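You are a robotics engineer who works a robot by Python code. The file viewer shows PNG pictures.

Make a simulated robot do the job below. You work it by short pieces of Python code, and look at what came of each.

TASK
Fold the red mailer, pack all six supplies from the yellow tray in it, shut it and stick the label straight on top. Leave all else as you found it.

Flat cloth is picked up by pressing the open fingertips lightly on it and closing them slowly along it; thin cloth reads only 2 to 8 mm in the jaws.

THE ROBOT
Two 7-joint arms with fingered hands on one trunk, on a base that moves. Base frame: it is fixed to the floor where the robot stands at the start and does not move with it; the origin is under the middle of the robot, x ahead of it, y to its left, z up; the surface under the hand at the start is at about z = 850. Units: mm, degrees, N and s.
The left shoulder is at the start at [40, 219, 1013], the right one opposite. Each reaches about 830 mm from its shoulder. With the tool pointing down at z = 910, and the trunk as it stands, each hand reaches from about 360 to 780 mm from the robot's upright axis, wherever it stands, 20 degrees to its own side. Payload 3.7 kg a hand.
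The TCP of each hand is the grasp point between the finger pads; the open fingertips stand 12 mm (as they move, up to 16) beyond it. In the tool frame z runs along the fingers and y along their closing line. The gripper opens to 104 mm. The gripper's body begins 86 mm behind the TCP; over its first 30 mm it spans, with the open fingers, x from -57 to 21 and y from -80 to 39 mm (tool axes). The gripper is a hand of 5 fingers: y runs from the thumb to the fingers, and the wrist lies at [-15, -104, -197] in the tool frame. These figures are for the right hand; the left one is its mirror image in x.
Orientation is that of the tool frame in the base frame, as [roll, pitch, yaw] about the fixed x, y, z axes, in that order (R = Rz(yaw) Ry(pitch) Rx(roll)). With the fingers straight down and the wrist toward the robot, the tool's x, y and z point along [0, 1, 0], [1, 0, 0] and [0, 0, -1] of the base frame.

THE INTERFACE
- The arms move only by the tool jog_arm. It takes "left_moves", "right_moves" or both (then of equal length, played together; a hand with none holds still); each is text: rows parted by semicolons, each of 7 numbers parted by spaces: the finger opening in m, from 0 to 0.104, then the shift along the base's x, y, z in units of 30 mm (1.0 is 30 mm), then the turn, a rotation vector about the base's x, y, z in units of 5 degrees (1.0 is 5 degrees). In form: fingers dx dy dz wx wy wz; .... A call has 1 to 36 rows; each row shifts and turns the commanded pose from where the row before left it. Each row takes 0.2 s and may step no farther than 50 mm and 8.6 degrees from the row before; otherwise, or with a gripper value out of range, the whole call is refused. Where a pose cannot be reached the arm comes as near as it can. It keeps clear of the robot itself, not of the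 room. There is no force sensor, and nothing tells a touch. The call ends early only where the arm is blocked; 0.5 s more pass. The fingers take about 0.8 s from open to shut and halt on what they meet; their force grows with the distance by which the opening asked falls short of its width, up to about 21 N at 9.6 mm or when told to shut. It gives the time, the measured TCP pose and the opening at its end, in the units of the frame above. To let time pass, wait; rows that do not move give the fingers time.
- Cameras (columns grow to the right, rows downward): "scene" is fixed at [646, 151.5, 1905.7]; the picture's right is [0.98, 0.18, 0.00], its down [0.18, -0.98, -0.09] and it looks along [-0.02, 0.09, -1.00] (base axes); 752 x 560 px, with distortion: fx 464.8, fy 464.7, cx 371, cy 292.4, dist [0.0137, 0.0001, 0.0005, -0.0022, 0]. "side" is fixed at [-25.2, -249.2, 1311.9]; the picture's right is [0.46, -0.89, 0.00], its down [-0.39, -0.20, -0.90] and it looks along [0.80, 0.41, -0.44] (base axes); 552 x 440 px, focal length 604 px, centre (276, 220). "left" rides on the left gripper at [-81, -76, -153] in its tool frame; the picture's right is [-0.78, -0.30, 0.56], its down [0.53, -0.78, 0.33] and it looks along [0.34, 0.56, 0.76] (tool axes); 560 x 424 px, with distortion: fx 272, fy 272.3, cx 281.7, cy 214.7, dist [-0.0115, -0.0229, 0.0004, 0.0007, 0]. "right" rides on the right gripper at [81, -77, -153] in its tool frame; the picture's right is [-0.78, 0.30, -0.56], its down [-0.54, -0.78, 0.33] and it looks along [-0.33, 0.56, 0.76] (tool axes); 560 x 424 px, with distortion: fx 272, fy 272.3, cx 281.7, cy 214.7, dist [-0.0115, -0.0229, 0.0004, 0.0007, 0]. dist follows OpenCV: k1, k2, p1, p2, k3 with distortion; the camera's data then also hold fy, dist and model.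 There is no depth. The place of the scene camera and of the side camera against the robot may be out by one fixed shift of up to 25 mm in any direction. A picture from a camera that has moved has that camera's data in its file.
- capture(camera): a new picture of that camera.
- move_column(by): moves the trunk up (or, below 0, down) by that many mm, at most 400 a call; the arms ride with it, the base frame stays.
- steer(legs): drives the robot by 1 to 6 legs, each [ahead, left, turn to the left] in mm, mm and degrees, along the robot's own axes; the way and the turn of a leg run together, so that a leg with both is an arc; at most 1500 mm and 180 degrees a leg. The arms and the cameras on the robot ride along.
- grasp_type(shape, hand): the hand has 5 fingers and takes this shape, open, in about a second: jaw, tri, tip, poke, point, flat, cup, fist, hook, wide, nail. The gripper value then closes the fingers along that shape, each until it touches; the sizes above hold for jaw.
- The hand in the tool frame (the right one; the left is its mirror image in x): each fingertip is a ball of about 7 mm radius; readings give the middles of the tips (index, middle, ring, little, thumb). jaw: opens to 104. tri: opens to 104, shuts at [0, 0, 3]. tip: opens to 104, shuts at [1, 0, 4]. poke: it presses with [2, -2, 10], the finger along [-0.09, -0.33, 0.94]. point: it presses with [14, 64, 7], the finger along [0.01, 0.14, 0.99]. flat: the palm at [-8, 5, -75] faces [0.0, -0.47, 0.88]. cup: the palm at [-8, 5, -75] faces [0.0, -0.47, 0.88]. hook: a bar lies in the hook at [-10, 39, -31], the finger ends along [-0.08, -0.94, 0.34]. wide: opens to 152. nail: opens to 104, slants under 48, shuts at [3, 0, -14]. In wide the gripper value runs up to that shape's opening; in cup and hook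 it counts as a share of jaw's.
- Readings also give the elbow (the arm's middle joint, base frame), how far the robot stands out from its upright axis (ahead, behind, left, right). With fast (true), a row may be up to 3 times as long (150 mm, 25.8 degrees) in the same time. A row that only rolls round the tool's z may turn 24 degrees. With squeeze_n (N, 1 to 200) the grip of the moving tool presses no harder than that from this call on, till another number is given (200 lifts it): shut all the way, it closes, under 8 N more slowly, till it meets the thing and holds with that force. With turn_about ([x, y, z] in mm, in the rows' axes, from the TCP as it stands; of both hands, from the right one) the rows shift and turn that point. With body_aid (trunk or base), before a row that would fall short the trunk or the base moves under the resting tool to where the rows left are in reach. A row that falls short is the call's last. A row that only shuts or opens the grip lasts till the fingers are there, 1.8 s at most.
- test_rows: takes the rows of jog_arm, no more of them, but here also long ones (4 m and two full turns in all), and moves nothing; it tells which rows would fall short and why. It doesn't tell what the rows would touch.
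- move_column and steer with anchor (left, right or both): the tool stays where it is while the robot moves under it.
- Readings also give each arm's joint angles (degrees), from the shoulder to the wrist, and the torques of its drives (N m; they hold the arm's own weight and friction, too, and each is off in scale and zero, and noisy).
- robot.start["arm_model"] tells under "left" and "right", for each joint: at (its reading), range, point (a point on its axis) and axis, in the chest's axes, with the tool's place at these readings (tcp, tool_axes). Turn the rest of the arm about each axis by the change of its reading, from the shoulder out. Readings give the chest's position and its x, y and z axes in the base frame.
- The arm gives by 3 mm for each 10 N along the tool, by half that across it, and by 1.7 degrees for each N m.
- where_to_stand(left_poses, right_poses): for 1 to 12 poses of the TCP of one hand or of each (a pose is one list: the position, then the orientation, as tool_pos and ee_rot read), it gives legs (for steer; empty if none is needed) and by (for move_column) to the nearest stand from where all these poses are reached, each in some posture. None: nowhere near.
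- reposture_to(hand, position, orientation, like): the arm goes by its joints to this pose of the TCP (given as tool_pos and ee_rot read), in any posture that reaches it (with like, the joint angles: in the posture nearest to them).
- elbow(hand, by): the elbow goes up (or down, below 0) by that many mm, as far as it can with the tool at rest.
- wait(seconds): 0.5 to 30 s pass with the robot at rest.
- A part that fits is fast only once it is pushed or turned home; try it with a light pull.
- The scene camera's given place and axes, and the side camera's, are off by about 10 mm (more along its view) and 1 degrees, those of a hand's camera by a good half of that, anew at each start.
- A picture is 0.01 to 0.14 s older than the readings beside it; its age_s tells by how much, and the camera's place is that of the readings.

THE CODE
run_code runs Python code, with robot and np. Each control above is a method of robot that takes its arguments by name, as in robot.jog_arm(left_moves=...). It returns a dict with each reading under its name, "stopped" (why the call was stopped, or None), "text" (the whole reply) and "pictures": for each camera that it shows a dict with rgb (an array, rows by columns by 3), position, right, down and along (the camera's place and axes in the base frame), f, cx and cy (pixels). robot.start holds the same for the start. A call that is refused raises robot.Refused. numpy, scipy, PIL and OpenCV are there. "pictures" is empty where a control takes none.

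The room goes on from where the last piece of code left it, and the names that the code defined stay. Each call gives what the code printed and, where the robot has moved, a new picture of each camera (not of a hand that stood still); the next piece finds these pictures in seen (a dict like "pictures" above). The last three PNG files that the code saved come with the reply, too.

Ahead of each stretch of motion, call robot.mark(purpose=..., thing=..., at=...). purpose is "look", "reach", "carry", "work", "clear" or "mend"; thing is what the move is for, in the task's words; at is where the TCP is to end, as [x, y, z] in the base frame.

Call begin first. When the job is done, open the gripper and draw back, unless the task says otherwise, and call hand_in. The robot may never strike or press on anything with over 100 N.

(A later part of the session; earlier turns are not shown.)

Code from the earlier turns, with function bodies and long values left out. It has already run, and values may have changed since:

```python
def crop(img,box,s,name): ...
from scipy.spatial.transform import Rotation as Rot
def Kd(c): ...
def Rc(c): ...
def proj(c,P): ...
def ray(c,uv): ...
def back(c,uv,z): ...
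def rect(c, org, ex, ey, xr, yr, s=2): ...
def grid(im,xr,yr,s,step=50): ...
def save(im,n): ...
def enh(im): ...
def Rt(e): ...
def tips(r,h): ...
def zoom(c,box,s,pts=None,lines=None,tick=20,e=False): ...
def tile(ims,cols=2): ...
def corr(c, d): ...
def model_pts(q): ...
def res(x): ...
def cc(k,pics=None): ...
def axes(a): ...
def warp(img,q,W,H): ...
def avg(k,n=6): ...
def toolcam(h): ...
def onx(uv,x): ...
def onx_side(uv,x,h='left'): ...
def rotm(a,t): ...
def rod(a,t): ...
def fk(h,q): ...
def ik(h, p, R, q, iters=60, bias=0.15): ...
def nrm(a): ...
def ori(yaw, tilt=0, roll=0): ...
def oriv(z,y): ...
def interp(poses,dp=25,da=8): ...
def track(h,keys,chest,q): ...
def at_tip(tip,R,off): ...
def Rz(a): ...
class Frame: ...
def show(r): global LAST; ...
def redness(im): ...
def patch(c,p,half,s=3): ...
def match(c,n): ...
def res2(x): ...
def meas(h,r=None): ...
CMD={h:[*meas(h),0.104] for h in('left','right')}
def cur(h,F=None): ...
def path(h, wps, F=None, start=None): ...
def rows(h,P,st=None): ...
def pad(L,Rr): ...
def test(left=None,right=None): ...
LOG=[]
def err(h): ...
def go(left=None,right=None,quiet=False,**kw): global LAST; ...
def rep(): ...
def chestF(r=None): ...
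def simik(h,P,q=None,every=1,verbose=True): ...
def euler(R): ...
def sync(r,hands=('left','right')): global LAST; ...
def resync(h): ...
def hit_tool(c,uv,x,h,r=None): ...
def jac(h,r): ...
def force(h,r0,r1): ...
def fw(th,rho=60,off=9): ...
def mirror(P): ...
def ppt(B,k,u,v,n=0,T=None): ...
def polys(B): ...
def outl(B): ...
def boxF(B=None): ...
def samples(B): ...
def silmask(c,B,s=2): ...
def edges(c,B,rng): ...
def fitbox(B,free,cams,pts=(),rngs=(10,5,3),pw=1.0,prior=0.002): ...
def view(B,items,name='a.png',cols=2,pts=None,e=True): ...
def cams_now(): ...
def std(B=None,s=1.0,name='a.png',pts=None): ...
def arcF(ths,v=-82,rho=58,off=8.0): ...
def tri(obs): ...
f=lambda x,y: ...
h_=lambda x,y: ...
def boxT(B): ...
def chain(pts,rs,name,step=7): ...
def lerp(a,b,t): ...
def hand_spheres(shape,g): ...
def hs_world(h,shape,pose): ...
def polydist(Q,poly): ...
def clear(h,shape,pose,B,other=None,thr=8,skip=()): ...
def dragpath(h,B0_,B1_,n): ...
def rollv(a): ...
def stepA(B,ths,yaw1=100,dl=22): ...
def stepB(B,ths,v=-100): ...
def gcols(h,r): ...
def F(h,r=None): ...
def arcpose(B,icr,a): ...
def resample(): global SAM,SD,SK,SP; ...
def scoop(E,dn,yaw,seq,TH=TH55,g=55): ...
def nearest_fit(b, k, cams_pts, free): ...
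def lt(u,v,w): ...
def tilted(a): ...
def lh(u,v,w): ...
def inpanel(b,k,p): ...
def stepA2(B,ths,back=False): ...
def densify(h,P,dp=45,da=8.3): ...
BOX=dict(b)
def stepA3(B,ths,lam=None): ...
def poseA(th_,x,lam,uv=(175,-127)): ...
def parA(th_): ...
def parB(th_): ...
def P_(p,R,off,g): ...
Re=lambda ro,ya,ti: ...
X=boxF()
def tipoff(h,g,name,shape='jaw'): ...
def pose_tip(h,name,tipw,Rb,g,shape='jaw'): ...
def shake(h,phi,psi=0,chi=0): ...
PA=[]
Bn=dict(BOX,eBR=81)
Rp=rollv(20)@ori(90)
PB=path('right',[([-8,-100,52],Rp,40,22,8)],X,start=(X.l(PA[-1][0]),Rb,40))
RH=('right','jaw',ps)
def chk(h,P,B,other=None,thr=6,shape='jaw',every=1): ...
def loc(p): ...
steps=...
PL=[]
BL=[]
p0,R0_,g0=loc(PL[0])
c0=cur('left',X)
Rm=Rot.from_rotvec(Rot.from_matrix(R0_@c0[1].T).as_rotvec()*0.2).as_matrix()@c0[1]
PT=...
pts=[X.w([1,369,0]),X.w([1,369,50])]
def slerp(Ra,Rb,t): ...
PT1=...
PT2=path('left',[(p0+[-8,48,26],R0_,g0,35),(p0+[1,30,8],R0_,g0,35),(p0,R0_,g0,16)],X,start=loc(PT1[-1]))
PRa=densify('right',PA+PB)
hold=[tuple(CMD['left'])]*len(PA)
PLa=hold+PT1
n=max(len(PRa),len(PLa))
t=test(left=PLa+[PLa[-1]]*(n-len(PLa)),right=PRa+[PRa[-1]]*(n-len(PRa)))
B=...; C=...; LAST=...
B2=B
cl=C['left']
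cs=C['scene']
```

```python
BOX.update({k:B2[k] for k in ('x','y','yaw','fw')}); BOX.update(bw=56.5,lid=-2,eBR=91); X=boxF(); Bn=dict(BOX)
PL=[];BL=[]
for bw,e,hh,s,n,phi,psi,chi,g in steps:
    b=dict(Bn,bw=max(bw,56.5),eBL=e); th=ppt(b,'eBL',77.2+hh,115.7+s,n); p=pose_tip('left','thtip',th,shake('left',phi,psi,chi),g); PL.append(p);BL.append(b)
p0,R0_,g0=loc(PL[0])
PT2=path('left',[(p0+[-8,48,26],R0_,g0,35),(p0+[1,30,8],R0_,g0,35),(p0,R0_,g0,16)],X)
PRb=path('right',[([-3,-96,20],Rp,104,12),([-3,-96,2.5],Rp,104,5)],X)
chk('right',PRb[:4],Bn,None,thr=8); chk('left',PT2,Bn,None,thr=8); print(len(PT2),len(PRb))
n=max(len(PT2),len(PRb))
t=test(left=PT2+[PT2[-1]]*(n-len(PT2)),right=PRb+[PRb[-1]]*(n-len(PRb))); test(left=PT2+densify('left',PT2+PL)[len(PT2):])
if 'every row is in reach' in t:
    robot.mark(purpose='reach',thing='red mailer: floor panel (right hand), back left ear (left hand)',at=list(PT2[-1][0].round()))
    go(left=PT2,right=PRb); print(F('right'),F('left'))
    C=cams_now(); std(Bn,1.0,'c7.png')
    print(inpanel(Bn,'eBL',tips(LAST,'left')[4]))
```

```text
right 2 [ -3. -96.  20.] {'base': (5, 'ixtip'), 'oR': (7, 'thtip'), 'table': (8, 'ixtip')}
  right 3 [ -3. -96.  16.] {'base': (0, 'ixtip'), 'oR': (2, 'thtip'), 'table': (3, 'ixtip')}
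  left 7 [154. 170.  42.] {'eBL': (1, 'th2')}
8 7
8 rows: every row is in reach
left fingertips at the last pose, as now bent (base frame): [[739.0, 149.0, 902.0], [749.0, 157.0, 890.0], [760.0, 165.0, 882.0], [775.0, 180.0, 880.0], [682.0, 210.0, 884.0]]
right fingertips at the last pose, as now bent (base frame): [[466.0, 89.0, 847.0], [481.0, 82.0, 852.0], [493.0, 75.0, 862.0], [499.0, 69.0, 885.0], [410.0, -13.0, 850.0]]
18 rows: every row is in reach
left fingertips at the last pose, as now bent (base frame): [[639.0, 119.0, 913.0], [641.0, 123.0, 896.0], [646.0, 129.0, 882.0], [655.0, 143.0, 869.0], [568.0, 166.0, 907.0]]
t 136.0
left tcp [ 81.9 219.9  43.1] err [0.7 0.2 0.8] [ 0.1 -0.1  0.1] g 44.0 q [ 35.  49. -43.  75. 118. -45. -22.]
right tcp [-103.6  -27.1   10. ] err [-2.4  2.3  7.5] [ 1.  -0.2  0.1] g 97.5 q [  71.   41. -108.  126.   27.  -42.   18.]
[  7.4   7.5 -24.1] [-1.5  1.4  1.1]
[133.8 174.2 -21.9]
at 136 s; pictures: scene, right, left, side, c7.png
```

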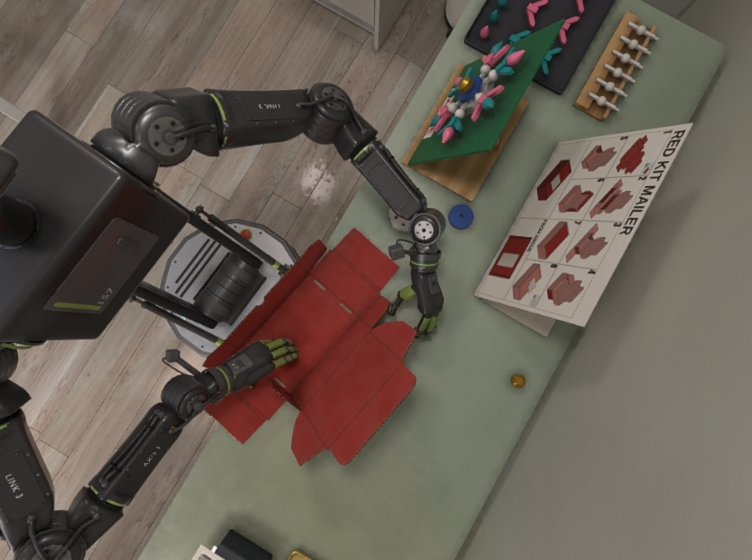

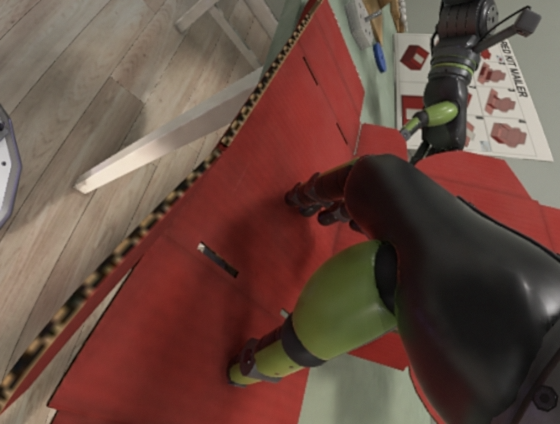

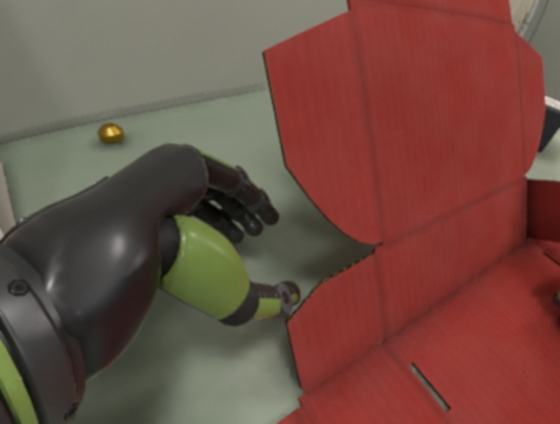

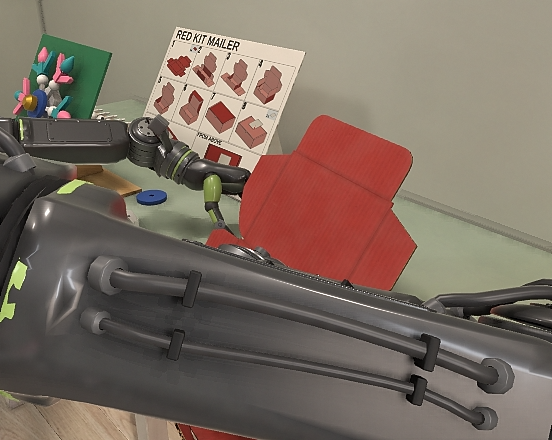

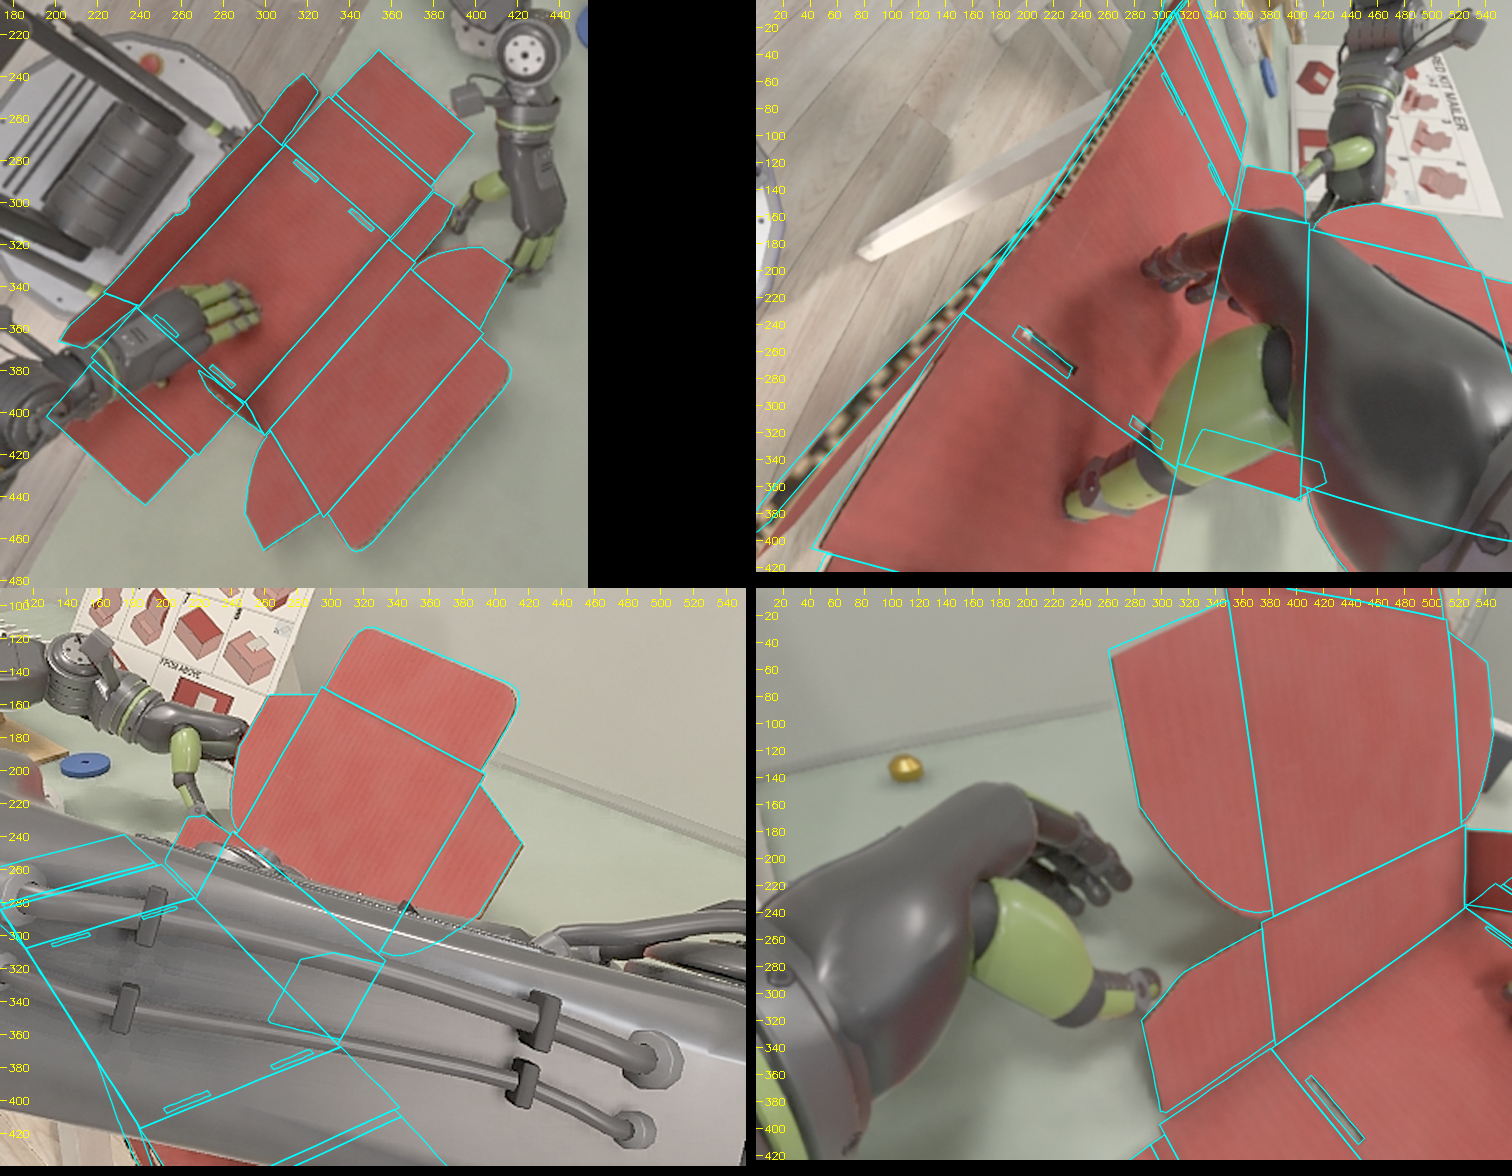

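```python
steps=[(56,4,50,56,-15,45,10,-12,48),(56,18,47,55,-12,42,10,-12,56),(56,36,46,54,-10,36,8,-10,66),(56,55,45,53,-9,29,6,-8,78),(56,75,45,52,-9,22,4,-6,88),(56,95,44,50,-9,18,2,-4,88),
(60,115,45,46,-9,15,0,-2,70),(68,135,48,42,-9,14,0,0,44),(77,155,51,38,-9,14,0,0,22),(85,178,53,37,-9,14,0,0,4)]
PL=[];BL=[]
for bw,e,hh,s,n,phi,psi,chi,g in steps:
    b=dict(Bn,bw=max(bw,56.5),eBL=e); th=ppt(b,'eBL',77.2+hh,115.7+s,n); p=pose_tip('left','thtip',th,shake('left',phi,psi,chi),g); PL.append(p);BL.append(b)
chk('left',PL,BL,None,thr=5)
P=densify('left',PL[:7])
t=test(left=P)
if 'every row is in reach' in t:
    robot.mark(purpose='work',thing='back left ear of the red mailer',at=list(P[-1][0].round()))
    go(left=P); print(F('right'),F('left'))
    C=cams_now(); B=fitbox(dict(Bn,eBL=112),['bw','lid','eBL','dL'],[C['scene'],C['side'],C['right'],C['left']],rngs=(10,5,3)); std(B,1.0,'c8.png')
    print([inpanel(B,'bw',t_) for t_ in tips(LAST,'left')],inpanel(B,'eBL',tips(LAST,'left')[4]))
```

```text
left 0 [144. 168.  45.] {'eBL': (-5, 'th2')}
  left 1 [133. 167.  52.] {'eBL': (-4, 'th2')}
  left 2 [123. 161.  60.] {'eBL': (1, 'thtip')}
  left 3 [116. 149.  66.] {'eBL': (0, 'thtip')}
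  left 4 [113. 135.  70.] {'eBL': (0, 'thtip'), 'dL': (2, 'ix0')}
  left 5 [111. 119.  69.] {'eBL': (0, 'thtip'), 'dL': (-1, 'ix0'), 'hex': (5, 'wristm')}
  left 6 [103. 106.  64.] {'eBL': (0, 'thtip'), 'dL': (1, 'ix0'), 'hex': (-2, 'wristm')}
  left 7 [91. 95. 60.] {'eBL': (0, 'thtip'), 'dL': (4, 'ix0'), 'hex': (-2, 'wristm')}
  left 8 [84. 88. 57.] {'bw': (2, 'ixtip'), 'lid': (3, 'ixtip'), 'eBL': (0, 'thtip'), 'hex': (0, 'wristm')}
  left 9 [81. 82. 56.] {'bw': (-1, 'ixtip'), 'lid': (5, 'ixtip'), 'eBL': (0, 'thtip'), 'hex': (4, 'wristm')}
7 rows: every row is in reach
left fingertips at the last pose, as now bent (base frame): [[658.0, 134.0, 920.0], [660.0, 138.0, 903.0], [666.0, 144.0, 889.0], [676.0, 156.0, 878.0], [610.0, 169.0, 914.0]]
t 138.0
left tcp [ 23.2 160.4  65.9] err [-0.5 -0.5  2. ] [0.2 0.2 0.2] g 79.3 q [ 19.  48. -35.  86. 134. -39. -11.]
right tcp [-101.6  -27.8   11.1] err [-0.4  1.6  8.6] [ 0.5 -0.4 -0.1] g 92.7 q [  71.   41. -108.  126.   28.  -43.   18.]
[  5.    9.9 -24.3] [-1.1  0.7  1.3]
{'bw': (73.7, 0.6), 'lid': (-21.3, 0.6), 'eBL': (124.8, 0.5), 'dL': (15.3, 0.8)} n [131, 17, 55, 21] med 0.38
[array([162.6,  97.9, -48.2]), array([146.8, 102.4, -51.6]), array([132.2, 110.1, -53.7]), array([122.4, 127.5, -59.7]), array([133. , 103.7,  39.4])] [133.  154.9 -12.6]
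at 138 s; pictures: scene, right, left, side, c8.png
```

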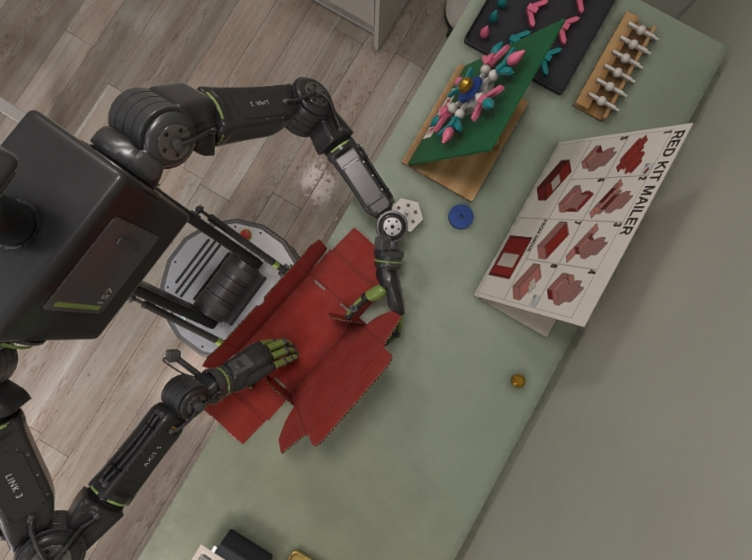

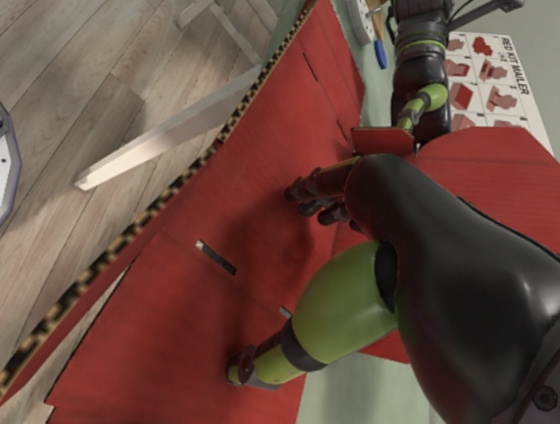

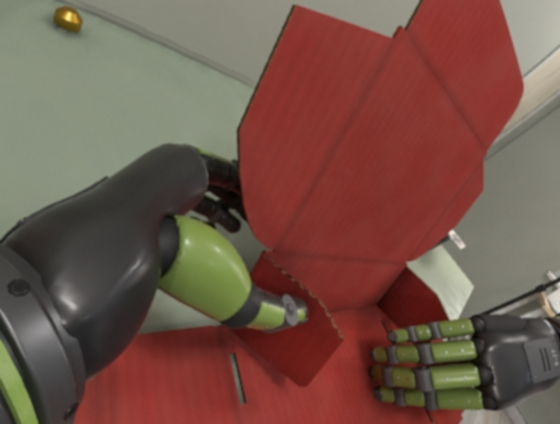

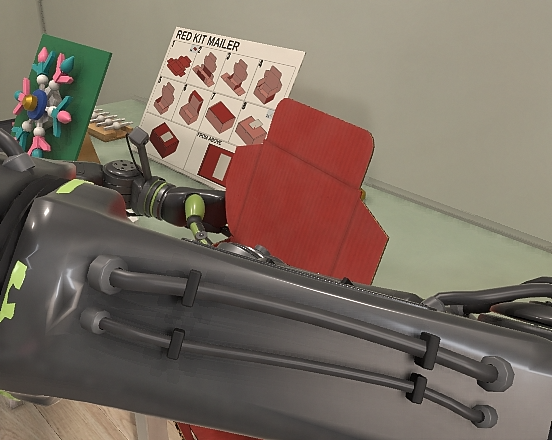

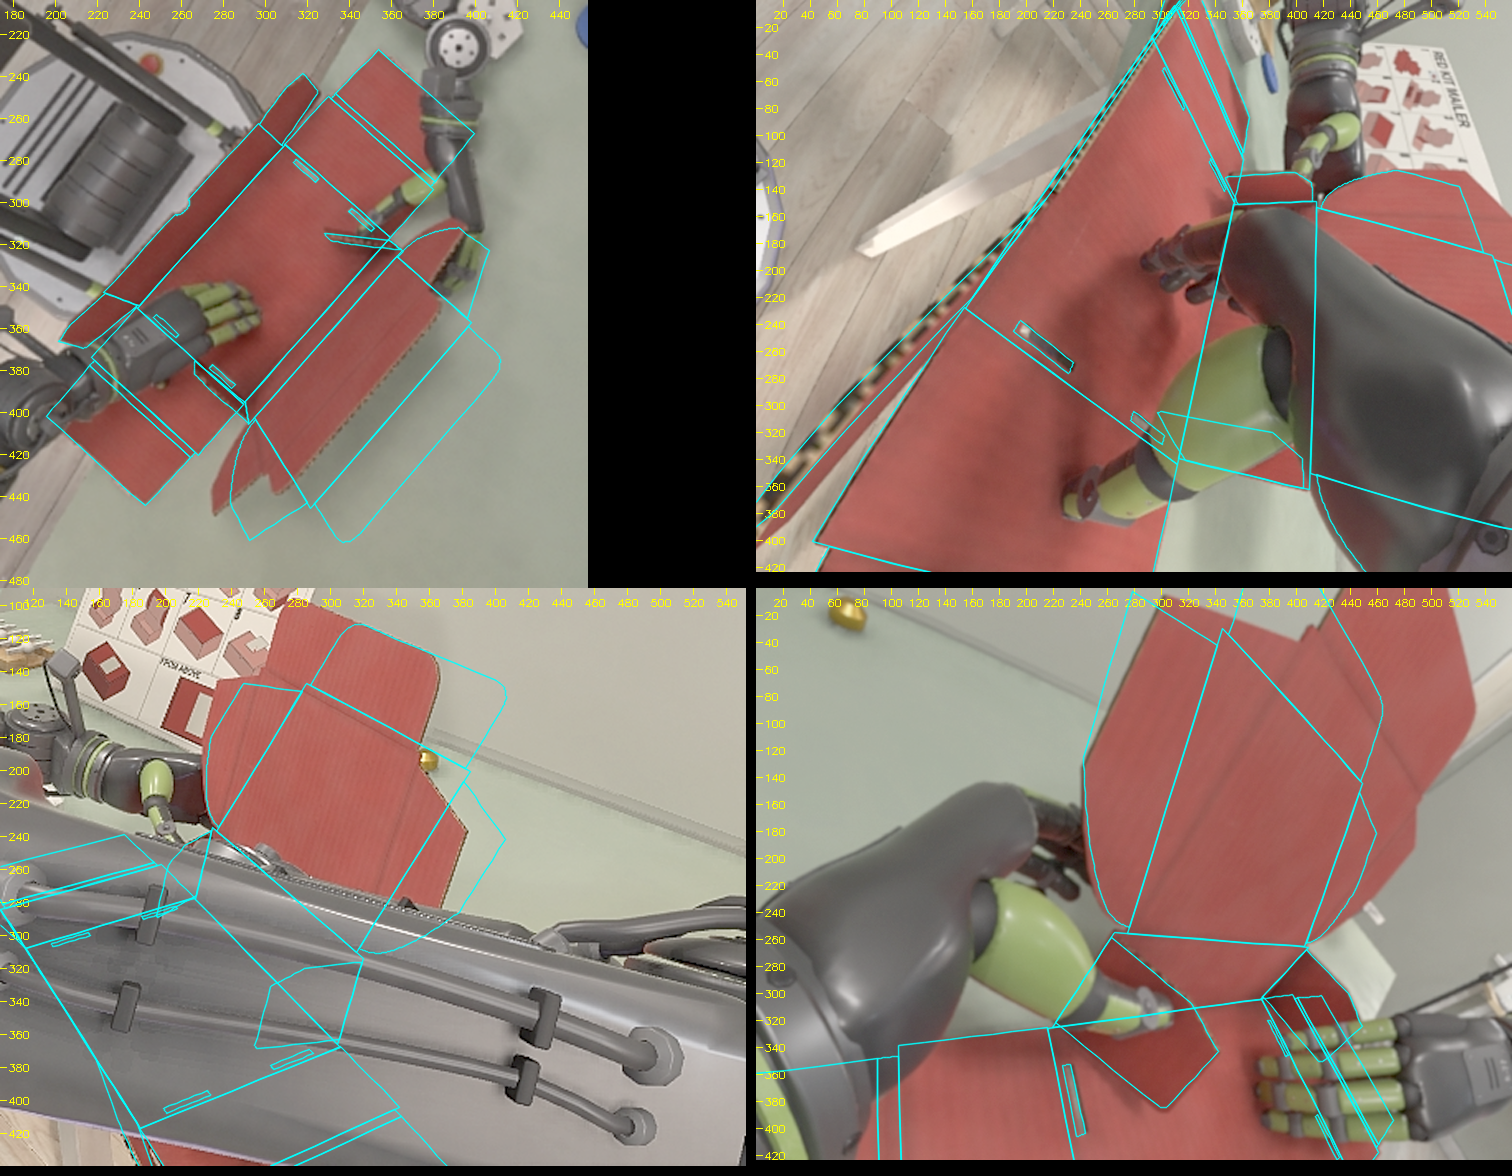

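```python
B=fitbox(dict(Bn,eBL=124,bw=72,lid=-2),['bw','lid','eBL','dL'],[C['scene'],C['side'],C['right'],C['left']],rngs=(8,5,3)); std(B,1.0,'c9.png')
print([inpanel(B,'bw',t_) for t_ in tips(LAST,'left')],inpanel(B,'eBL',tips(LAST,'left')[4]))
print(np.array(LAST['left_fingertips']))
print(clear('left','jaw',(*meas('left'),0.075),B,thr=10))
```

```text
{'bw': (73.8, 0.5), 'lid': (-3.5, 0.6), 'eBL': (124.9, 0.6), 'dL': (-5.7, 0.7)} n [146, 54, 63, 76] med 0.51
[array([162.5,  97.9, -48.4]), array([146.7, 102.4, -51.7]), array([132.1, 110.1, -53.9]), array([122.3, 127.5, -59.8]), array([133.1, 103.7,  39.3])] [133.1 154.8 -12.6]
[[ -5.5  45.2   4.5]
 [ 11.2  43.9   4.4]
 [ 27.3  41.7   0.9]
 [ 42.6  44.2 -13.1]
 [ -0.8 -47.3   2.8]]
{'eBL': (2, 'thtip'), 'hex': (1, 'wristm')}
at 138 s; pictures: c9.png
```

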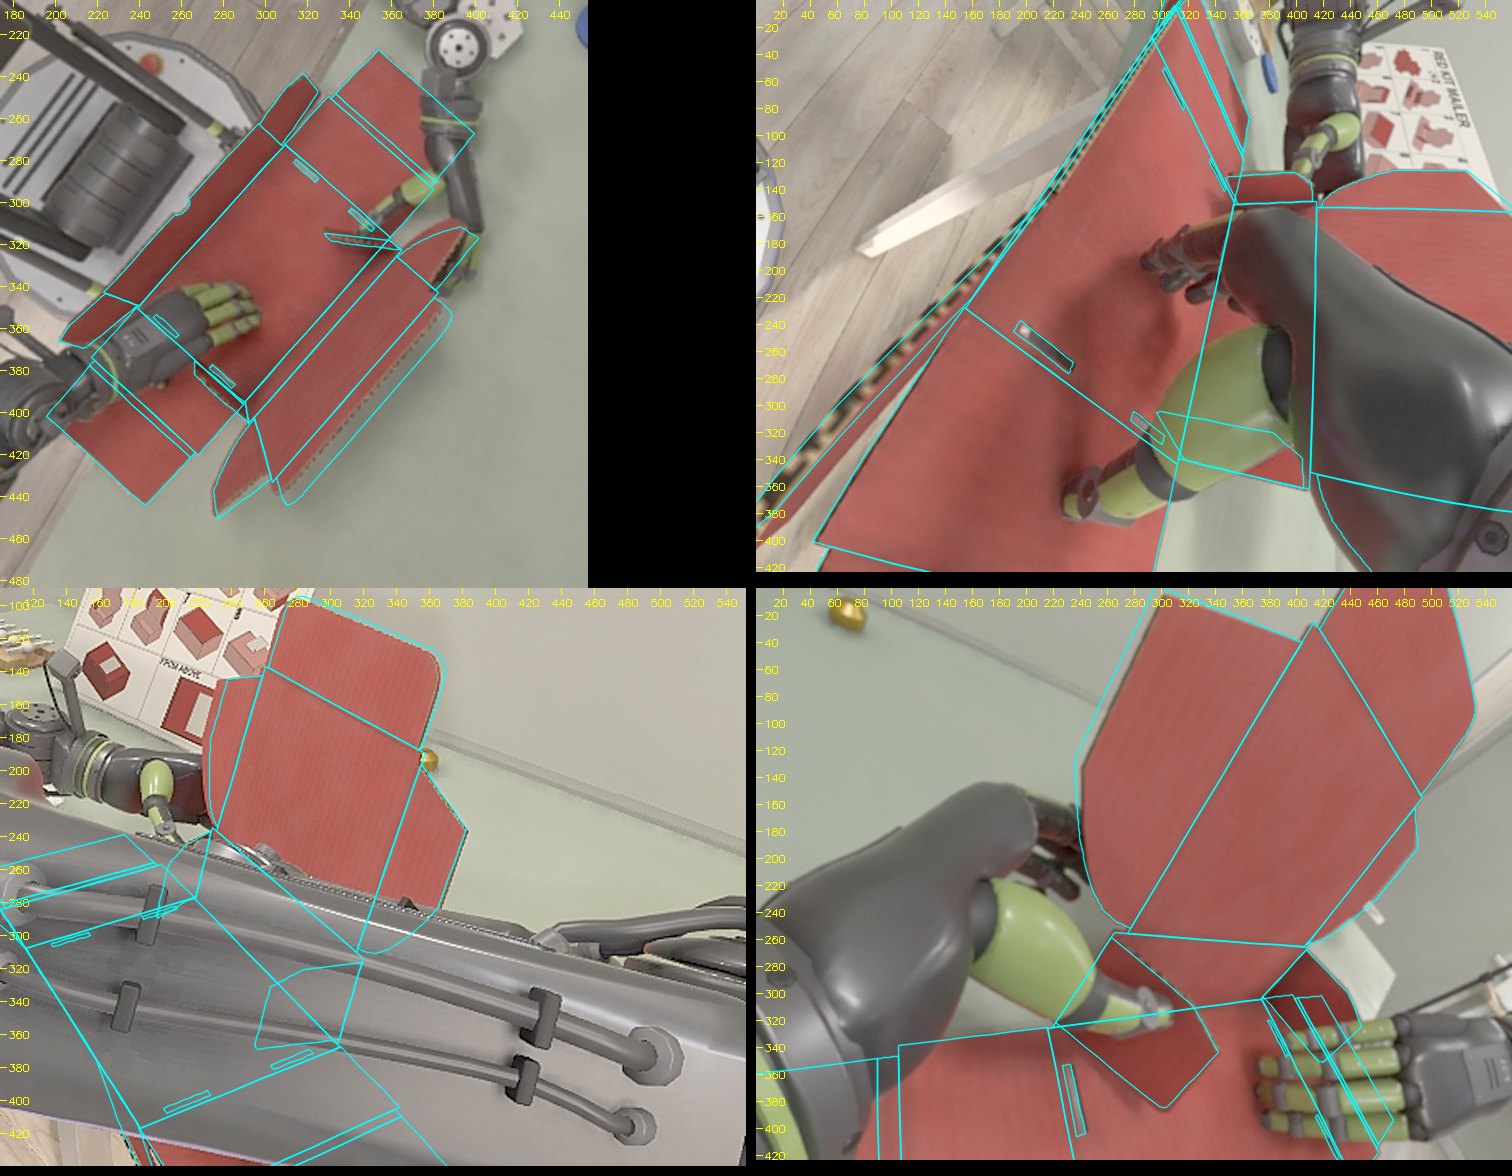

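```python
BOX.update(bw=73.8,lid=-2,eBL=125); Bn=dict(BOX)
steps=[(77,140,54,39,-9,14,0,-1,52),(80,153,53,38,-9,14,0,0,34),(83,166,53,37,-9,14,0,0,18),(86,178,53,37,-9,14,0,0,4)]
PL=[];BL=[]
for bw,e,hh,s,n,phi,psi,chi,g in steps:
    b=dict(Bn,bw=bw,eBL=e); th=ppt(b,'eBL',77.2+hh,115.7+s,n); p=pose_tip('left','thtip',th,shake('left',phi,psi,chi),g); PL.append(p);BL.append(b)
# last pose: TCP on the wall's mid-plane
b=BL[-1]; q=inpanel(b,'bw',PL[-1][0]); print(q)
pf=ppt(b,'bw',q[0],q[1],0); Rf=X.R@shake('left',14,-3,0)
PL[-1]=(pf,Rf,0.004); PL.append((pf,Rf,0.0)); BL.append(b)
chk('left',PL,BL,None,thr=5)
P=densify('left',PL)
t=test(left=P)
if 'every row is in reach' in t:
    robot.mark(purpose='work',thing='back left ear and back wall of the red mailer',at=list(P[-1][0].round()))
    go(left=P); print(F('right'),F('left'))
    go(left=[(pf-[0,0,3],Rf,0.0),(pf-[0,0,6],Rf,0.0)]); print(F('right'),F('left'))
    C=cams_now(); B=fitbox(dict(Bn,eBL=178,bw=86),['x','y','yaw','bw','lid','tuck'],[C['scene'],C['side'],C['right'],C['left']],rngs=(8,5,3)); std(B,1.0,'c10.png')
    print([inpanel(B,'bw',t_) for t_ in tips(LAST,'left')])
```

```text
[131.5  81.8   0.9]
  left 0 [92. 94. 62.] {'eBL': (0, 'thtip'), 'hex': (-1, 'wristm')}
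  left 1 [86. 89. 59.] {'eBL': (0, 'thtip'), 'hex': (1, 'wristm')}
  left 2 [83. 85. 57.] {'eBL': (0, 'thtip'), 'hex': (2, 'wristm')}
  left 3 [81. 82. 56.] {'bw': (0, 'ixtip'), 'eBL': (-1, 'thtip')}
  left 4 [81. 82. 56.] {'bw': (-2, 'ixtip'), 'eBL': (-3, 'thtip')}
5 rows: every row is in reach
left fingertips at the last pose, as now bent (base frame): [[639.0, 119.0, 909.0], [640.0, 123.0, 893.0], [643.0, 130.0, 878.0], [653.0, 144.0, 867.0], [567.0, 166.0, 908.0]]
t 142.2
left tcp [  0.2 138.4  56.2] err [ 0.6 -1.   0.5] [ 0.2 -0.1 -0.2] g 20.0 q [ 15.  50. -38.  94. 135. -31.  -8.]
right tcp [-101.8  -24.9   12.3] err [-0.5  4.5  9.8] [ 1.2 -0.4  0.2] g 92.7 q [  71.   41. -108.  126.   28.  -42.   18.]
[  4.    2.4 -22.5] [-2.9  1.9  1.4]
t 143.2
left tcp [  2.  140.8  57.1] err [2.4 1.5 7.4] [-0.1 -0.5  0.1] g 7.4 q [ 15.  50. -37.  93. 135. -32.  -9.]
right tcp [-102.7  -24.7   12.4] err [-1.5  4.7  9.9] [ 1.2 -0.4  0.5] g 92.3 q [  71.   41. -108.  126.   28.  -42.   18.]
[  4.6   3.7 -23.6] [-4.7 -2.7 -9. ]
{'x': (-89.2, 0.3), 'y': (65.7, 0.2), 'yaw': (-5.5, 0.1), 'bw': (81.7, 0.5), 'lid': (-1.3, 0.7), 'tuck': (5.2, 0.8)} n [131, 64, 71, 47] med 0.41
[array([139.8,  79.4,  -5. ]), array([121.2,  81.5,  -4.8]), array([107. ,  90.1,  -4.7]), array([ 95. , 105.7,  -7.4]), array([133.8,  82.2,  12.5])]
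at 143 s; pictures: scene, right, left, side, c10.png
```

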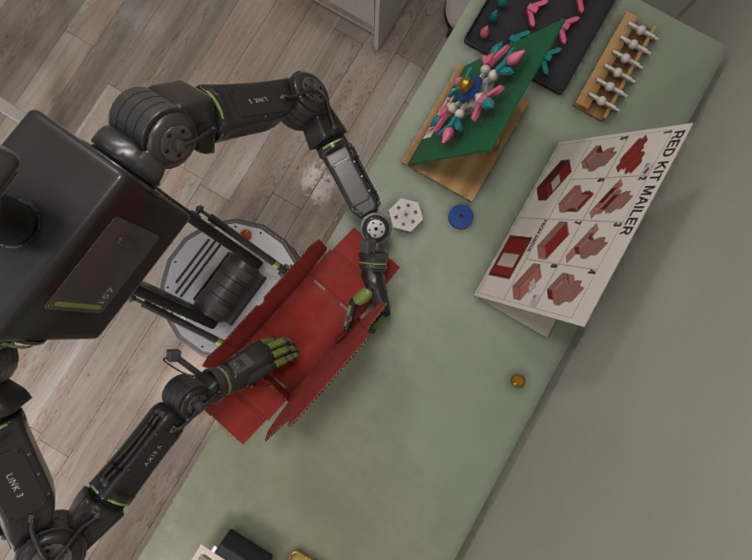

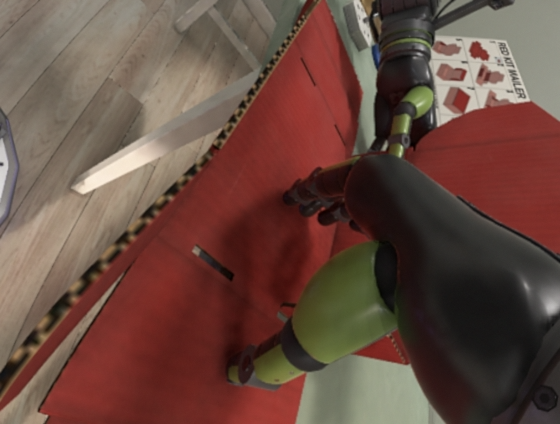

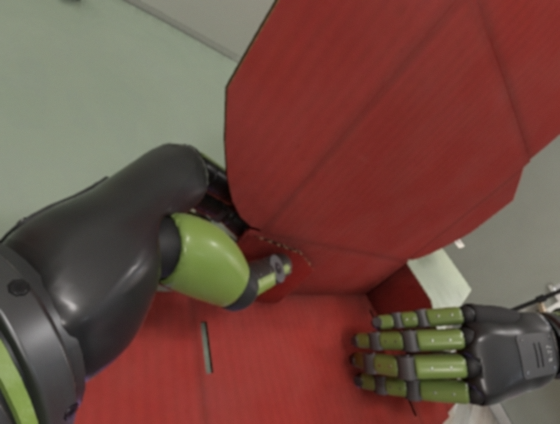

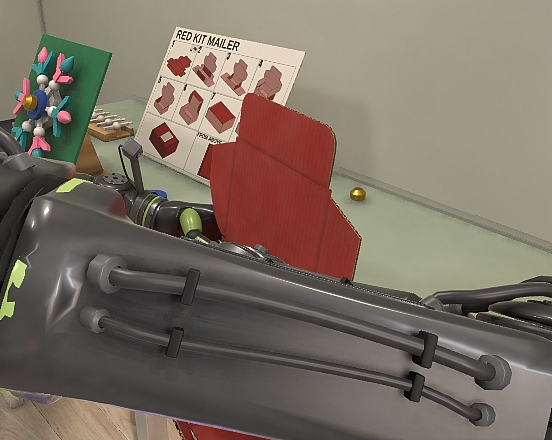

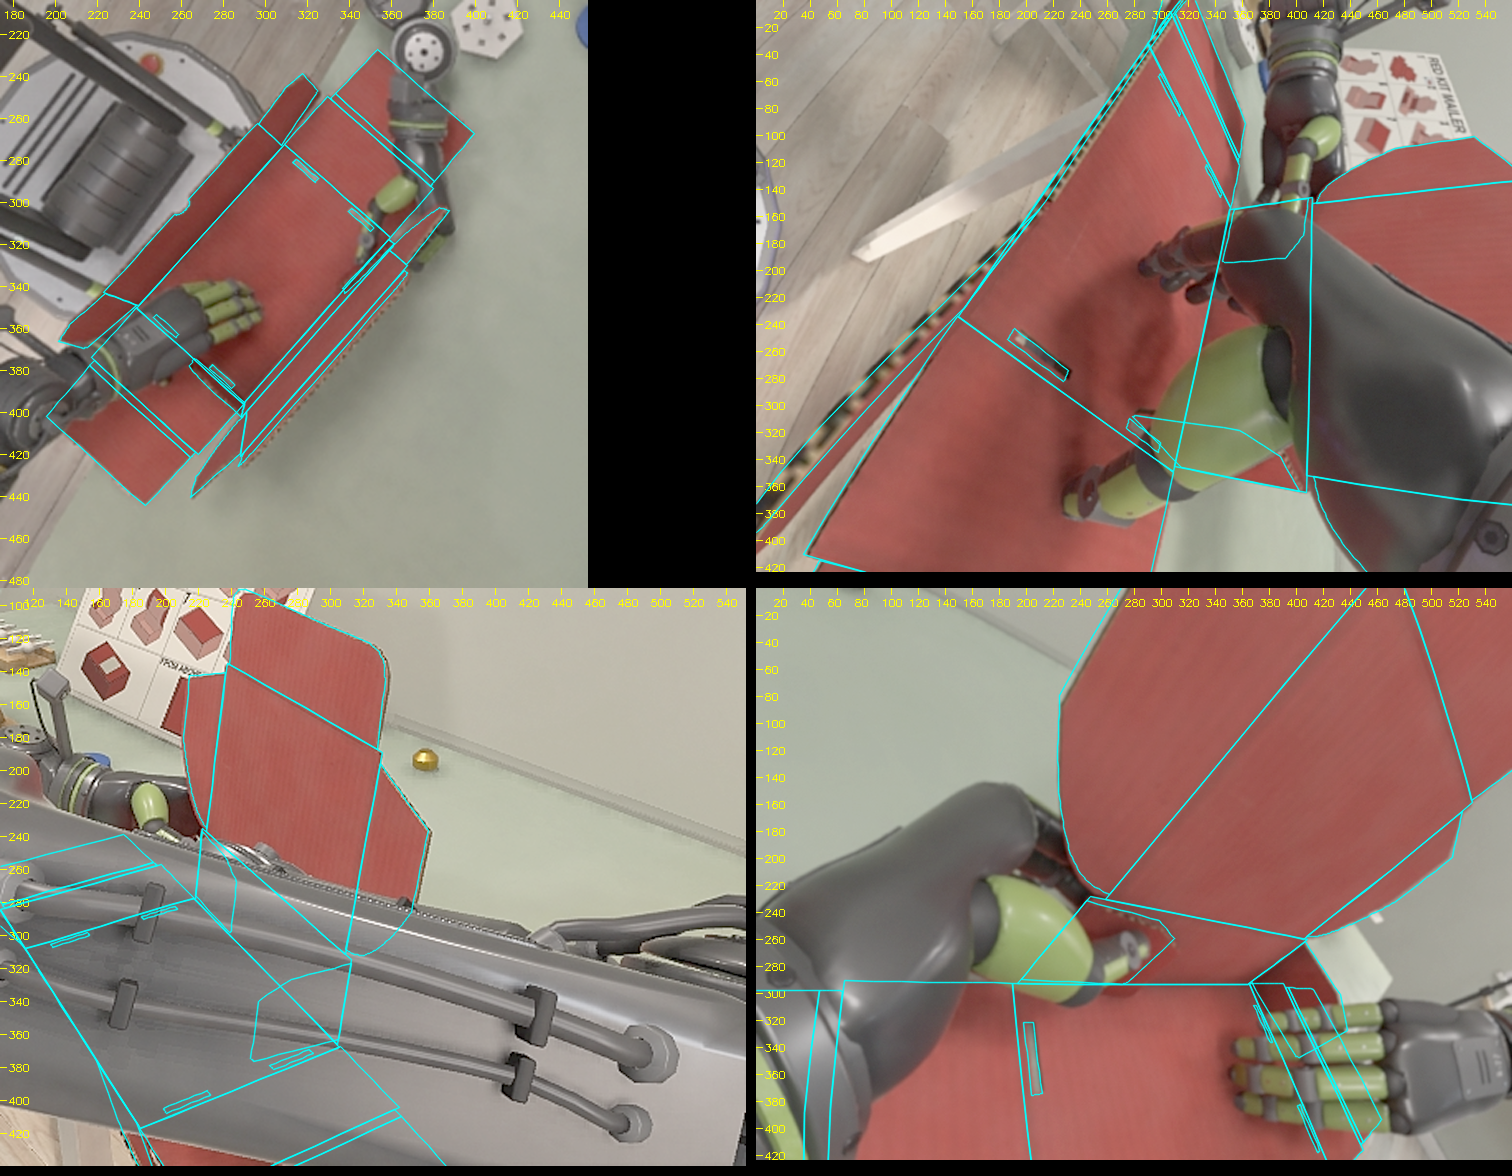

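```python
BOX.update({k:B[k] for k in ('x','y','yaw','bw')}); BOX.update(lid=-1.3,eBL=171,tuck=2); X=boxF(); Bn=dict(BOX)
LH=('left','jaw',(*meas('left'),0.006))
print({k:(np.round(v['range']).tolist()) for k,v in enumerate(robot.start['arm_model']['right']['joints'])} if 'joints' in robot.start['arm_model']['right'] else robot.start['arm_model']['right'])
steps=[# fw,e,h,s,n,phi,psi,chi,g
(70,-9,50,56,-26,28,10,0,70),(70,10,49,55,-13,28,12,0,70),(70,32,48,54,-10,28,14,0,70),(70,54,48,53,-9,28,15,0,70),(70,76,48,52,-9,28,16,0,68),(70,98,48,52,-9,28,16,0,60),
(72,118,48,52,-9,28,15,0,47),(79,138,48,52,-9,28,10,0,38),(87,155,48,52,-9,28,3,0,25)]
PF=[];BFs=[]
for fw,e,hh,s,n,phi,psi,chi,g in steps:
    b=dict(Bn,fw=fw,eFR=e); ix=ppt(b,'eFR',-77.2-hh,-115.7-s,n); p=pose_tip('right','ixtip',ix,shake('right',phi,psi,chi),g); PF.append(p);BFs.append(b)
    th=p[0]+p[1]@tipoff('right',g,'thtip')
    print(fw,e,X.l(p[0]).round(),'thumb',inpanel(b,'fw',th),clear('right','jaw',p,b,other=LH,thr=5))
p0,R0_,g0=loc(PF[0]); c0=cur('right',X)
PT=path('right',[(c0[0]+[0,0,26],None,104,26),([-30,-150,85],slerp(c0[1],R0_,0.3),90,35),([-95,-215,92],slerp(c0[1],R0_,0.7),75,35),(p0+[0,-30,18],R0_,g0,35),(p0,R0_,g0,35)],X)
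chk('right',PT,Bn,LH,thr=10); print(len(PT))
simik('right',PT+PF,every=3); test(right=densify('right',PT+PF));
```

```text
{'at': [97.8, 36.16, -59.03, 108.47, -109.08, 108.45, -117.23], 'range': [[-66.0, 170.0], [-23.0, 147.0], [-147.0, 147.0], [2.0, 144.0], [-164.0, 164.0], [-115.0, 115.0], [-172.0, 172.0]], 'point': [[38.2, -151.2, 0.6], [38.2, -219.7, 0.5], [114.3, -275.9, 11.1], [300.5, -393.1, 47.2], [332.9, -320.9, 101.2], [363.7, -153.0, 203.7], [396.9, -153.0, 159.9]], 'axis': [[0.0, -1.0, -0.0006], [0.1375, 0.0006, -0.9905], [0.7997, -0.5902, 0.1106], [-0.4186, -0.4159, 0.8073], [0.1549, 0.8432, 0.5147], [-0.7088, 0.4578, -0.5366], [0.6038, 0.0004, -0.7972]], 'slides': [False, False, False, False, False, False, False], 'tcp': [468.7, -137.9, 6.7], 'tool_axes': [[0.0, 1.0, 0.0005], [1.0, 0.0, 0.0025], [0.0025, 0.0005, -1.0]], 'A': array([[ 0.  , -1.  , -0.  ],
       [ 0.14,  0.  , -0.99],
       [ 0.8 , -0.59,  0.11],
       [-0.42, -0.42,  0.81],
       [ 0.15,  0.84,  0.51],
       [-0.71,  0.46, -0.54],
       [ 0.6 ,  0.  , -0.8 ]]), 'P': array([[  38.2, -151.2,    0.6],
       [  38.2, -219.7,    0.5],
       [ 114.3, -275.9,   11.1],
       [ 300.5, -393.1,   47.2],
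       [ 332.9, -320.9,  101.2],
       [ 363.7, -153. ,  203.7],
       [ 396.9, -153. ,  159.9]]), 'R0': array([[-0.,  1.,  0.],
       [ 1., -0.,  0.],
       [ 0.,  0., -1.]]), 'q0': array([  97.8 ,   36.16,  -59.03,  108.47, -109.08,  108.45, -117.23]), 'lo': array([ -66.,  -23., -147.,    2., -164., -115., -172.]), 'hi': array([170., 147., 147., 144., 164., 115., 172.])}
70 -9 [-167. -173.   26.] thumb [-137.  -170.5 -118.5] {}
70 10 [-137. -178.   34.] thumb [-133.1 -175.6  -87.6] {'eFR': (1, 'mid2')}
70 32 [-115. -173.   40.] thumb [-129.1 -170.3  -64.4] {'eFR': (1, 'ixtip')}
70 54 [ -98. -160.   45.] thumb [-127.7 -157.7  -47. ] {'eFR': (0, 'ixtip')}
70 76 [ -87. -143.   48.] thumb [-126.  -140.5  -34.4] {'eFR': (0, 'ixtip')}
70 98 [ -79. -123.   51.] thumb [-125.5 -120.9  -21.9] {'eFR': (0, 'ixtip')}
72 118 [ -73. -105.   51.] thumb [-123.5 -102.8  -11.5] {'fw': (3, 'thtip'), 'eFR': (0, 'ixtip')}
79 138 [-71. -89.  48.] thumb [-121.2  -86.6  -11.1] {'fw': (2, 'thtip'), 'eFR': (0, 'ixtip')}
87 155 [-69. -78.  46.] thumb [-120.3  -75.9   -9.4] {'fw': (0, 'thtip'), 'eFR': (0, 'ixtip')}
  right 17 [-167. -173.   26.] {'eFR': (6, 'mid1')}
18
0 [-101.  -29.   28.] [ 64.  43. -96. 128.  36. -49.   8.] 0.0 0.0 [-191. -418.  261.] [-164. -128.  219.]
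3 [-121.  -60.   62.] [ 49.  56. -78. 135.  42. -43.  10.] 0.0 0.0 [-263. -470.  247.] [-179. -189.  236.]
6 [-145.  -90.   86.] [ 37.  70. -68. 140.  43. -29.  23.] 0.0 0.0 [-329. -510.  274.] [-209. -245.  235.]
9 [-181. -120.   90.] [  2.  82. -46. 142.  12. -10.  64.] 0.0 0.0 [-395. -531.  312.] [-259. -292.  209.]
12 [-219. -135.   82.] [-57.  68.   2. 142. -10.   1.  87.] 0.0 0.0 [-499. -514.  290.] [-319. -314.  172.]
15 [-261. -124.   53.] [-63.  50.  -5. 136.  -2.   9.  77.] 0.0 0.0 [-585. -462.  260.] [-386. -297.  120.]
18 [-272.  -90.   26.] [-56.  44. -18. 131.  19.   9.  53.] 0.0 0.0 [-595. -435.  226.] [-406. -260.   86.]
21 [-202.  -84.   45.] [-42.  43. -19. 131.  29.   2.  48.] 0.0 0.0 [-555. -433.  184.] [-340. -253.   95.]
24 [-172.  -32.   51.] [-32.  32. -25. 131.  23. -11.  48.] 0.0 0.0 [-541. -379.  129.] [-310. -201.  101.]
26 [-165.   -6.   46.] [-26.  27. -27. 133.  19. -27.  59.] 0.0 0.0 [-524. -354.  106.] [-291. -176.  120.]
27 rows: right hand would fall short: row 15, 16, 17 (row 15: joint 7 at its end (1 is at the shoulder); short by 17.0 mm and 7.0 degrees; another posture of the arm reaches the last pose; with body_aid the robot looks for a place from which the rows are in reach)
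right fingertips at the last pose, as now bent (base frame): [[444.0, 62.0, 903.0], [442.0, 55.0, 888.0], [437.0, 45.0, 875.0], [423.0, 25.0, 870.0], [342.0, 119.0, 893.0]]
at 145 s; pictures: scene, side
```

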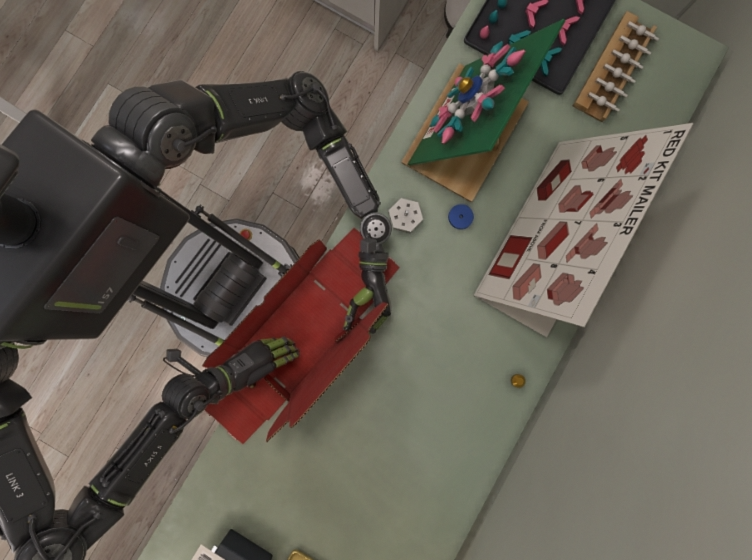

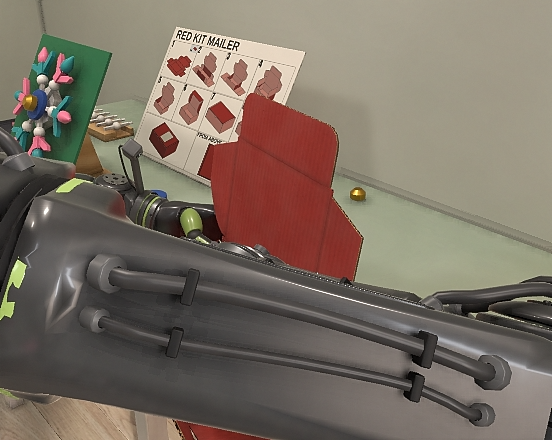

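```python
steps=[# fw,e,h,s,n,tilt,roll,yaw,g
(70,-9,42,56,-17,38,8,92,50),(70,12,41,55,-10,38,8,92,50),(71,34,40,55,-9,38,8,92,50),(72,56,39,55,-9,38,8,92,50),(73,78,38,55,-9,38,8,92,50),(74,100,37,55,-9,38,8,92,50),
(72,120,36,55,-9,40,6,90,50),(69,138,36,55,-9,42,4,88,50),(66,152,36,55,-9,44,2,86,50),
(70,128,36,55,-9,42,4,88,50),(72,102,37,55,-9,40,6,90,50),(72,76,40,52,-9,40,6,90,50)]
PF=[];BFs=[]
for fw,e,hh,s,n,tl,ro,yw,g in steps:
    b=dict(Bn,fw=fw,eFR=e); th=ppt(b,'eFR',-77.2-hh,-115.7-s,n); p=pose_tip('right','thtip',th,rollv(ro)@ori(yw,tl),g); PF.append(p);BFs.append(b)
    print(fw,e,X.l(th).round(),clear('right','jaw',p,b,other=LH,thr=6))
p0,R0_,g0=loc(PF[0]); c0=cur('right',X); print(p0)
PT=path('right',[(c0[0]+[0,0,30],None,104,30),([-35,-125,92],slerp(c0[1],R0_,0.4),85,35),([-85,-160,112],slerp(c0[1],R0_,0.8),60,35),(p0+[-3,-14,36],R0_,g0,35),(p0,R0_,g0,35)],X)
chk('right',PT,Bn,LH,thr=10); print(len(PT))
simik('right',PT+PF,every=3); test(right=densify('right',PT+PF));
```

```text
70 -9 [-116. -168.   32.] {'fw': (3, 'midtip'), 'eFR': (0, 'th2')}
70 12 [ -90. -172.   41.] {'fw': (4, 'ixtip'), 'eFR': (-1, 'th2')}
71 34 [ -68. -166.   47.] {'eFR': (0, 'thtip')}
72 56 [ -51. -154.   51.] {'eFR': (0, 'thtip')}
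73 78 [ -39. -136.   53.] {'eFR': (0, 'thtip')}
74 100 [ -34. -115.   52.] {'eFR': (0, 'thtip')}
72 120 [-39. -96.  52.] {'eFR': (0, 'thtip')}
69 138 [-49. -81.  51.] {'eFR': (0, 'thtip')}
66 152 [-61. -71.  48.] {'eFR': (0, 'thtip')}
70 128 [-44. -89.  52.] {'eFR': (0, 'thtip')}
72 102 [ -36. -113.   54.] {'eFR': (0, 'thtip')}
72 76 [ -44. -137.   54.] {'eFR': (0, 'thtip')}
[-119.49 -144.48   54.11]
  right 9 [-121. -151.   72.] {'eFR': (2, 'thtip')}
  right 10 [-119. -144.   54.] {'fw': (3, 'ringtip'), 'eFR': (0, 'th2')}
11
0 [-101.  -29.   32.] [ 64.  43. -96. 128.  36. -49.   8.] 0.0 0.0 [-190. -418.  263.] [-164. -128.  223.]
3 [-136.  -55.   92.] [ 55.  60. -81. 137.  58. -34. -13.] 0.0 0.0 [-266. -484.  275.] [-179. -205.  253.]
6 [-189.  -85.  112.] [ 37.  76. -70. 139. 113. -19. -71.] 0.0 0.0 [-350. -522.  301.] [-210. -274.  230.]
9 [-224.  -73.   72.] [-13.  60. -26. 133. 112. -36. -85.] 0.0 0.0 [-432. -490.  206.] [-235. -277.  165.]
12 [-197.  -72.   62.] [-13.  48. -19. 128. 105. -48. -80.] 0.0 0.0 [-441. -452.  157.] [-207. -275.  156.]
15 [-142.  -42.   75.] [  0.  38. -22. 122.  96. -55. -70.] 0.0 0.0 [-392. -406.  116.] [-153. -245.  168.]
18 [-145.   12.   75.] [  0.  30. -27. 121.  89. -50. -63.] 0.0 0.0 [-392. -370.   93.] [-163. -197.  152.]
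21 [-136.  -20.   77.] [  1.  34. -24. 121.  94. -53. -67.] 0.0 0.0 [-386. -390.  105.] [-149. -227.  162.]
22 [-146.  -43.   77.] [ -3.  36. -19. 122.  98. -55. -70.] 0.0 0.0 [-405. -402.  112.] [-160. -250.  162.]
23 rows: every row is in reach
right fingertips at the last pose, as now bent (base frame): [[409.0, 89.0, 961.0], [425.0, 82.0, 963.0], [438.0, 71.0, 968.0], [442.0, 52.0, 983.0], [374.0, 4.0, 888.0]]
at 148 s; pictures: scene, side
```

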